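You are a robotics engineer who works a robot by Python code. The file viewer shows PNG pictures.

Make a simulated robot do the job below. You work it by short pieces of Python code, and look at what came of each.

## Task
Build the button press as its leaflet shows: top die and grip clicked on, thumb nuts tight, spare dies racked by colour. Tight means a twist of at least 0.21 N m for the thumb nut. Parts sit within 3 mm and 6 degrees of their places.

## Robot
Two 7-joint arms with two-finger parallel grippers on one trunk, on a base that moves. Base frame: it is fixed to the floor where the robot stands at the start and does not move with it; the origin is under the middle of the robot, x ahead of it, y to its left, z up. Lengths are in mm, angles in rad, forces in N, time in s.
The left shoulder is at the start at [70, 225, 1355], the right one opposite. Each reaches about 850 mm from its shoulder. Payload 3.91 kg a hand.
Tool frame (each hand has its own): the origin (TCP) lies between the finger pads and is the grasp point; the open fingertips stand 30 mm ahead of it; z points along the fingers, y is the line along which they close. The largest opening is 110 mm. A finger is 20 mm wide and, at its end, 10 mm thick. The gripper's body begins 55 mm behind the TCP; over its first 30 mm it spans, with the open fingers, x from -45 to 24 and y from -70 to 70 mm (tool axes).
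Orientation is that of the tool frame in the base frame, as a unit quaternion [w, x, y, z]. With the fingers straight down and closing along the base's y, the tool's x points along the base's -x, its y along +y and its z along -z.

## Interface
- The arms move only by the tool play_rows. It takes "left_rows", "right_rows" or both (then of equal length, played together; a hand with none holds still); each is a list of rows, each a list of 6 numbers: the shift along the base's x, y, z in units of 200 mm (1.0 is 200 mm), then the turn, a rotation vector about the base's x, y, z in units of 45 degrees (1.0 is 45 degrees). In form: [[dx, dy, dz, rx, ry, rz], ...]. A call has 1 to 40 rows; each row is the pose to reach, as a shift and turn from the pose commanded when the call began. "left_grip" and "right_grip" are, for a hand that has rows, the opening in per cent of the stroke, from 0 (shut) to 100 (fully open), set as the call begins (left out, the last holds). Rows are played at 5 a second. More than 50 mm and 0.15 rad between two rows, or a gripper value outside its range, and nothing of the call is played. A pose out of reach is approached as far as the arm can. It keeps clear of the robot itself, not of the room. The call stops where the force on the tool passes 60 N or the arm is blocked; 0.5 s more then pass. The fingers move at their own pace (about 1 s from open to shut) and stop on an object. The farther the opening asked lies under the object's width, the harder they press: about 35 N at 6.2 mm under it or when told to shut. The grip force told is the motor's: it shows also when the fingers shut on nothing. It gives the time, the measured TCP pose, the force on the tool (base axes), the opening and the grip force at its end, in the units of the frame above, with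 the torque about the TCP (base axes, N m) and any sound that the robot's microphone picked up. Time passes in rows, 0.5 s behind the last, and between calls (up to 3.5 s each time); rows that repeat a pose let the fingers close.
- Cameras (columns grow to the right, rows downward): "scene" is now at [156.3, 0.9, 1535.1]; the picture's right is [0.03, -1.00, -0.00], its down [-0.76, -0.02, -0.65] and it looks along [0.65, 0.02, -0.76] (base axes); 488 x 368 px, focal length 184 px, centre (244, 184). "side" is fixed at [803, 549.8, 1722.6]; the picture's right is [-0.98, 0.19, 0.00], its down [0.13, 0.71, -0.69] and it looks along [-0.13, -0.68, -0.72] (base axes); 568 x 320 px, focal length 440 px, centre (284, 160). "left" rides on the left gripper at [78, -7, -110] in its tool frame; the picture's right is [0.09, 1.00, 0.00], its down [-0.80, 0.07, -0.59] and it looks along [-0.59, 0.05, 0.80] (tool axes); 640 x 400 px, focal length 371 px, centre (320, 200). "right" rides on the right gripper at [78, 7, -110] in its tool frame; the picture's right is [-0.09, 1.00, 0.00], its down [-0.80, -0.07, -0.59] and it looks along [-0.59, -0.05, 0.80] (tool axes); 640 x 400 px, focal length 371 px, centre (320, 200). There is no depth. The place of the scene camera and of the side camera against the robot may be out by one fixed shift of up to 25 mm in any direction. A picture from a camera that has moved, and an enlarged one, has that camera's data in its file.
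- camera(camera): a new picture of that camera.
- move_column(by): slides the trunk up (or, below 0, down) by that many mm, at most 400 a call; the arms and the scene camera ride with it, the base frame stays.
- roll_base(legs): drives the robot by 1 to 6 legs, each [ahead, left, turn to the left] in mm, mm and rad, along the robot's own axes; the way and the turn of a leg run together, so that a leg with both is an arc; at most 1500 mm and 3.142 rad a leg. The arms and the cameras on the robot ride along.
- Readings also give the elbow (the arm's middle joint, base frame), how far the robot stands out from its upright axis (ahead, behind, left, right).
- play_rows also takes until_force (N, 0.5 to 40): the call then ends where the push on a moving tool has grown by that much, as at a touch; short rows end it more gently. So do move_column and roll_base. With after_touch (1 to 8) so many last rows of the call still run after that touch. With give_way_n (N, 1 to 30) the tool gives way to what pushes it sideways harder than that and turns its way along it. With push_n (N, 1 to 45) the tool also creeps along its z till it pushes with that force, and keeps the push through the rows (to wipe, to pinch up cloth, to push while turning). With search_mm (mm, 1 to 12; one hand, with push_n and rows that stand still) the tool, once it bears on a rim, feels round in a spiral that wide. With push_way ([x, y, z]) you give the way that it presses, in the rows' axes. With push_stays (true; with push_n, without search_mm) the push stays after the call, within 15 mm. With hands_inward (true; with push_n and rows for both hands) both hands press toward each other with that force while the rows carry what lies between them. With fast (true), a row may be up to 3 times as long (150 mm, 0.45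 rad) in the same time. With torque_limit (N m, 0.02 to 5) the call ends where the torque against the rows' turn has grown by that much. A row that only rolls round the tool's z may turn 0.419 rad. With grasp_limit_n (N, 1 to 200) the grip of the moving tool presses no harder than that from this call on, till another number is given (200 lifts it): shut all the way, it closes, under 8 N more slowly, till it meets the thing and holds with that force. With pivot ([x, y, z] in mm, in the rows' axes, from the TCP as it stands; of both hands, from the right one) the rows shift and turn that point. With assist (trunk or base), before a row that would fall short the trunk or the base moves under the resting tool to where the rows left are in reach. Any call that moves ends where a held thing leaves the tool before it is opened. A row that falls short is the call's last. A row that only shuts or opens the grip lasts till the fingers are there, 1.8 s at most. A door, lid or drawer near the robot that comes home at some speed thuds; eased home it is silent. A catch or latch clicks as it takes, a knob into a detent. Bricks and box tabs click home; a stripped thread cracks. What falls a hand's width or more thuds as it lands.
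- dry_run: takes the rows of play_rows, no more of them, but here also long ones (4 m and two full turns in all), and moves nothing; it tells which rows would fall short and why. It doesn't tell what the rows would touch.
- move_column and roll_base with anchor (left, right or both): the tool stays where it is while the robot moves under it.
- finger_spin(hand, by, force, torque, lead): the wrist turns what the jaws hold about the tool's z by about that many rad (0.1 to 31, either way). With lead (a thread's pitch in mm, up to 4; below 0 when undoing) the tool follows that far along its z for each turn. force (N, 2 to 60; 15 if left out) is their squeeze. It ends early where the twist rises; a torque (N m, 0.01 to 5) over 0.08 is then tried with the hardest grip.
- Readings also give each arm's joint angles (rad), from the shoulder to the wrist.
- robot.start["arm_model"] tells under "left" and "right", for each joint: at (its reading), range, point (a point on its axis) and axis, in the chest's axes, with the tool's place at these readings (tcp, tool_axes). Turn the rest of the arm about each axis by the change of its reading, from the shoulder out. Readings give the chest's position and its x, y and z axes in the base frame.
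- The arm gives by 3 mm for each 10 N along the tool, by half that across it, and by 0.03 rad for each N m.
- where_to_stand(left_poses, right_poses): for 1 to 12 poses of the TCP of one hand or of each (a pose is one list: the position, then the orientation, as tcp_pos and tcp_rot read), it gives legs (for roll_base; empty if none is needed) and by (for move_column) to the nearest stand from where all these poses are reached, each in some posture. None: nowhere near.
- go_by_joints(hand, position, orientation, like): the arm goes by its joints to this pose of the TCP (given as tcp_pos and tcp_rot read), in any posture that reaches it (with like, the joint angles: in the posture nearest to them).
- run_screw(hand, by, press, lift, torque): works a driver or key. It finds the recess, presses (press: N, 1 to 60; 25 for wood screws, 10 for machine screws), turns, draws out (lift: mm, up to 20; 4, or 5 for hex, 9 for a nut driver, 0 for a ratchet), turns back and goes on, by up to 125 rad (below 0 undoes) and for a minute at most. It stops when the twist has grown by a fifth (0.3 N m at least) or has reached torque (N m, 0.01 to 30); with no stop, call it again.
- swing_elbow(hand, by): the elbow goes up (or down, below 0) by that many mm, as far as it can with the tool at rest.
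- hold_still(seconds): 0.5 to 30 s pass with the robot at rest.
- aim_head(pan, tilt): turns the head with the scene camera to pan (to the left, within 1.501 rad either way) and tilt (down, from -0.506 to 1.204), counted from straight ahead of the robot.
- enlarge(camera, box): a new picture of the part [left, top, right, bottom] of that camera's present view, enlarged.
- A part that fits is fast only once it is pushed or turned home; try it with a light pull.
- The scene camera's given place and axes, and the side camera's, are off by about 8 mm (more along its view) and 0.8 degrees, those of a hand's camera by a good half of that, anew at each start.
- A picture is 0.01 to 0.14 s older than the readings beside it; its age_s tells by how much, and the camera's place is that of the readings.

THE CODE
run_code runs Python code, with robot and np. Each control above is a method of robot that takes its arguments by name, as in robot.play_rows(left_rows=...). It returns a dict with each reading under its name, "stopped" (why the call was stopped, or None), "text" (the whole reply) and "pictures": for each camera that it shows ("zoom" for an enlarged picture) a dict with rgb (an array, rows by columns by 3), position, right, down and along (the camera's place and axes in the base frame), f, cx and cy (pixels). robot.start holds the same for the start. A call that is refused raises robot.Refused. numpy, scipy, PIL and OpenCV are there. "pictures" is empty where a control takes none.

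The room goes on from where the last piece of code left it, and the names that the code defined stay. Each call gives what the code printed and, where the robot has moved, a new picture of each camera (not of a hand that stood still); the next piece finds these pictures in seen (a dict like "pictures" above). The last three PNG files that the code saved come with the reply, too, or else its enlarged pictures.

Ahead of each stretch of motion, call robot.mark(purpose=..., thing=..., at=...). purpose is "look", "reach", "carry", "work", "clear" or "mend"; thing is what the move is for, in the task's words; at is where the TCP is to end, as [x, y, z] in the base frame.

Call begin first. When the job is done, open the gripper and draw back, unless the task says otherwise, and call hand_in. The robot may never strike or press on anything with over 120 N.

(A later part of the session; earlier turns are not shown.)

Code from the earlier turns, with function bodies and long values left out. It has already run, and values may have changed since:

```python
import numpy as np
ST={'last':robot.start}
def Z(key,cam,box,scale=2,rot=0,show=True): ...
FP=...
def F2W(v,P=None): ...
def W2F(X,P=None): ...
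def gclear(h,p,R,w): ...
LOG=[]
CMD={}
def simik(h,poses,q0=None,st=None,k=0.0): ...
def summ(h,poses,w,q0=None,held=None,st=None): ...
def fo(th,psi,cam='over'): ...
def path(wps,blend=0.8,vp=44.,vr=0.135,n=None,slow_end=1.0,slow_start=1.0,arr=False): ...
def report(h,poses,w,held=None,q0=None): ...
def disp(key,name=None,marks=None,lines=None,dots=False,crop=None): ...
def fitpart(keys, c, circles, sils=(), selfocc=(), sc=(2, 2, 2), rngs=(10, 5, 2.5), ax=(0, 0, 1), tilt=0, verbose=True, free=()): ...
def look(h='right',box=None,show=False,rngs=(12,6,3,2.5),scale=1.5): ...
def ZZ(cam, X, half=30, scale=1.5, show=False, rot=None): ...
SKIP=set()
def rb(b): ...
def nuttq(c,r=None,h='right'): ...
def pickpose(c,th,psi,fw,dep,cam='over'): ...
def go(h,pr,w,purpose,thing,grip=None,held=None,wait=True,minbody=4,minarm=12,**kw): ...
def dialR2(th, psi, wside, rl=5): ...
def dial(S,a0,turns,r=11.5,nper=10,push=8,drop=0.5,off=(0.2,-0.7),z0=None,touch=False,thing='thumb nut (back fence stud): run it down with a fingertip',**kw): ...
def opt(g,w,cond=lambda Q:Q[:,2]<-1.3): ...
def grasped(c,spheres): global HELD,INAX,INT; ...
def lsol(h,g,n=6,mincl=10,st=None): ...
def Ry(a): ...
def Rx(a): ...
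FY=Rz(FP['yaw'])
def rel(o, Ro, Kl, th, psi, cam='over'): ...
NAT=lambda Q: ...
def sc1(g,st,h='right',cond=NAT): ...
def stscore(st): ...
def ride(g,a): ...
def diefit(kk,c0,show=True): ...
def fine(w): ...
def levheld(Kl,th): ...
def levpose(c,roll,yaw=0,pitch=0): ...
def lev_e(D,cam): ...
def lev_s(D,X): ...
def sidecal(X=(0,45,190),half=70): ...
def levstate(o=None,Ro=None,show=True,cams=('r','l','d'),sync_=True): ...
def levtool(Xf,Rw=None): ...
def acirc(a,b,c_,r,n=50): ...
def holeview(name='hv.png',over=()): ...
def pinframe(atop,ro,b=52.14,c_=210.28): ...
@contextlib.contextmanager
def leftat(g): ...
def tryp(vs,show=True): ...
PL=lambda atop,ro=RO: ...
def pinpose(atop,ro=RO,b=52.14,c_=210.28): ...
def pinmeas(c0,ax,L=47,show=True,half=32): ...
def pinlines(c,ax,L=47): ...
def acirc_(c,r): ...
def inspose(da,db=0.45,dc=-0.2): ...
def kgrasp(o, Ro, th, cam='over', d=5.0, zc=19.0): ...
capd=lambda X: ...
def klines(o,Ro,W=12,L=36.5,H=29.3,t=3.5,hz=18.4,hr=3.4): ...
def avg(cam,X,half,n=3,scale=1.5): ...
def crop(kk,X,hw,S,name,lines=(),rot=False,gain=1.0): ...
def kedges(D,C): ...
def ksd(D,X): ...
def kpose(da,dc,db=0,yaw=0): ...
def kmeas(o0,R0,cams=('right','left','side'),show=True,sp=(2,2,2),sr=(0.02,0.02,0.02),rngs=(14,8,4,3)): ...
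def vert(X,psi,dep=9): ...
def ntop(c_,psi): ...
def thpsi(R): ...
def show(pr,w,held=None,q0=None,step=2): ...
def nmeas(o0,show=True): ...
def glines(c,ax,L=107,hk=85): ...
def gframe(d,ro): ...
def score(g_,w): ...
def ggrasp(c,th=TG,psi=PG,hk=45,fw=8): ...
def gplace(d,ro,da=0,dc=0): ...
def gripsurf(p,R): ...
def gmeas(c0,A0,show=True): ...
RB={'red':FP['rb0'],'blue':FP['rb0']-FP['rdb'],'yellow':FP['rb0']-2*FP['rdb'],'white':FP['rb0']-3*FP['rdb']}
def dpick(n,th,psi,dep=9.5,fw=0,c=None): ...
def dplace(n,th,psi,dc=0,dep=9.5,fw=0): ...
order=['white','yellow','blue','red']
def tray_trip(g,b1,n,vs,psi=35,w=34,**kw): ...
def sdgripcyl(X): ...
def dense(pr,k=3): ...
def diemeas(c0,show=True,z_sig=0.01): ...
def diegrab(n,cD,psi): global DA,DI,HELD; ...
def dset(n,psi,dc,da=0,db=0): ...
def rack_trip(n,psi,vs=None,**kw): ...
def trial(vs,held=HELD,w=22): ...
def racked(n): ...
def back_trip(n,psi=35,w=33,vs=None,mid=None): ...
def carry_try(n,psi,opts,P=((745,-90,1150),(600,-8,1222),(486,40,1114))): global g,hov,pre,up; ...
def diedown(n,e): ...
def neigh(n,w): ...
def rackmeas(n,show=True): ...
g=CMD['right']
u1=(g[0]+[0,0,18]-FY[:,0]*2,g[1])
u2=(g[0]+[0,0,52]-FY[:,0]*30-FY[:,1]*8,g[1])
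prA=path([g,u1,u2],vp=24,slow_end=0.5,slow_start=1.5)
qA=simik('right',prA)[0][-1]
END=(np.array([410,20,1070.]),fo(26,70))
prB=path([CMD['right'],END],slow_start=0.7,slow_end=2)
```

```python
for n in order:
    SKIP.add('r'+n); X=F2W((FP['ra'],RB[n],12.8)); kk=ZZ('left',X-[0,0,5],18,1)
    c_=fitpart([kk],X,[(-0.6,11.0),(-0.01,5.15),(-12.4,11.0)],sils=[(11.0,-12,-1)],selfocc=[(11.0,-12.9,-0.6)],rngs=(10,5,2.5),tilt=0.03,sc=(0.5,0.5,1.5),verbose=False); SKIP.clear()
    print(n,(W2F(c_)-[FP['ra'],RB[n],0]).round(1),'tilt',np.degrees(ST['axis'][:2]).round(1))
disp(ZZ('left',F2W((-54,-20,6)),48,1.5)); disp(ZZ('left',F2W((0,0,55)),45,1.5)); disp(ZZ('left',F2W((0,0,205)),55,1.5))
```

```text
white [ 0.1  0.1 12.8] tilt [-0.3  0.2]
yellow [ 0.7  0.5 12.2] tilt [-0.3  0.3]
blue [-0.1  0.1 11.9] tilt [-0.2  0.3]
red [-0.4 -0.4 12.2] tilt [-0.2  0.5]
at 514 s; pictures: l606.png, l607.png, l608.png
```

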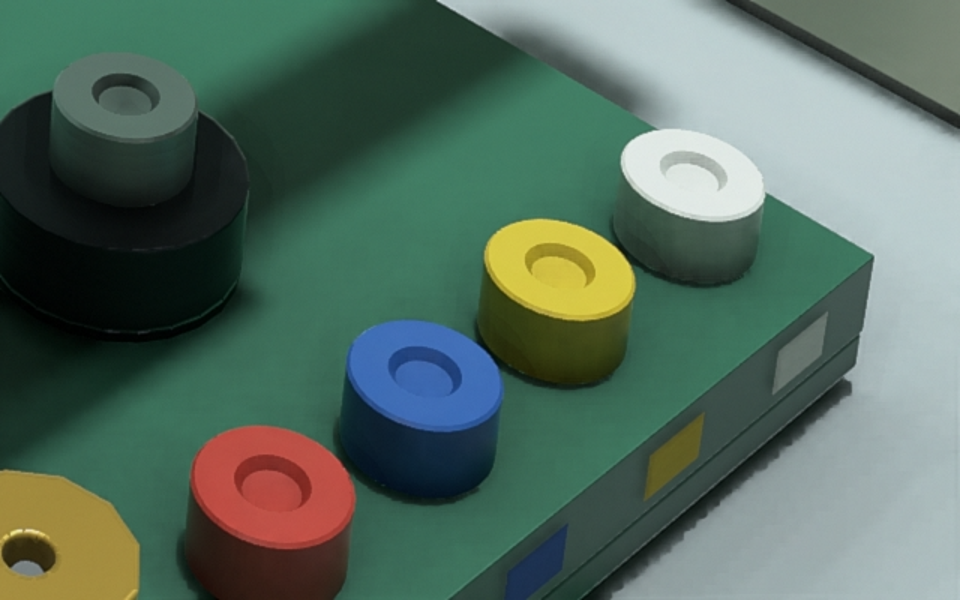

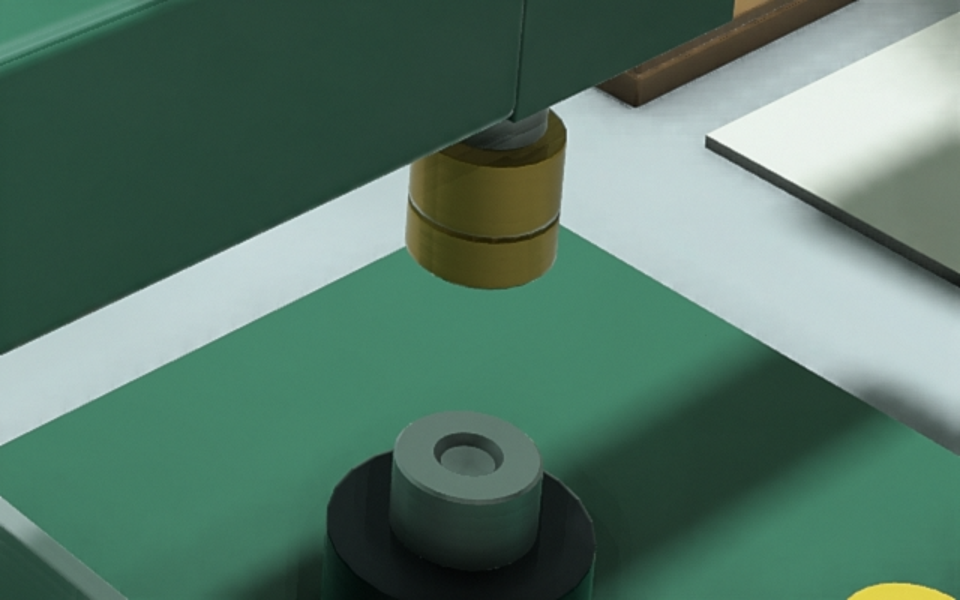

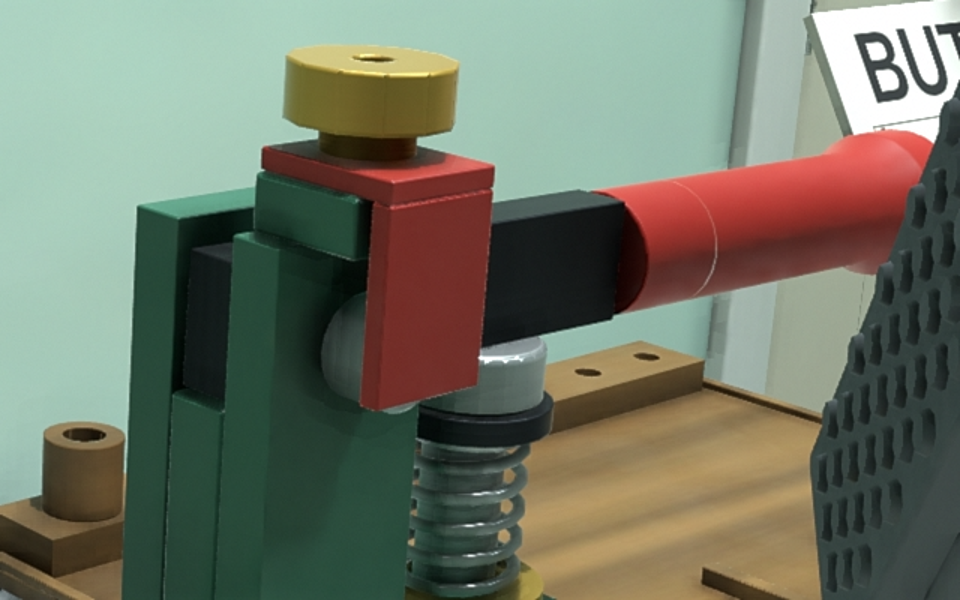

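```python
mx=0
for name,kw,r_ in LOG:
    t=r_.get('text',''); hs=[l for l in t.split('\n') if l.startswith('heard')]
    if hs: print(round(r_.get('t',0)),name,hs)
    for h in ('left','right'):
        if h+'_ft_force' in r_: mx=max(mx,np.linalg.norm(r_[h+'_ft_force']))
    s=r_.get('stopped')
    if s and 'as much as was asked' not in s and 'amount asked' not in s: print(round(r_.get('t',0)),name,'STOP',s)
print(len(LOG),'largest force read',round(mx,1))
```

```text
260 play_rows ['heard: snap']
262 play_rows ['heard: pop']
267 play_rows ['heard: snap']
270 play_rows ['heard: pop']
272 play_rows ['heard: snap']
441 play_rows ['heard: snap']
155 largest force read 28.6
at 514 s; pictures: none, as the robot has not moved
```

Request:
hand_in()

```text
Handed in.
```

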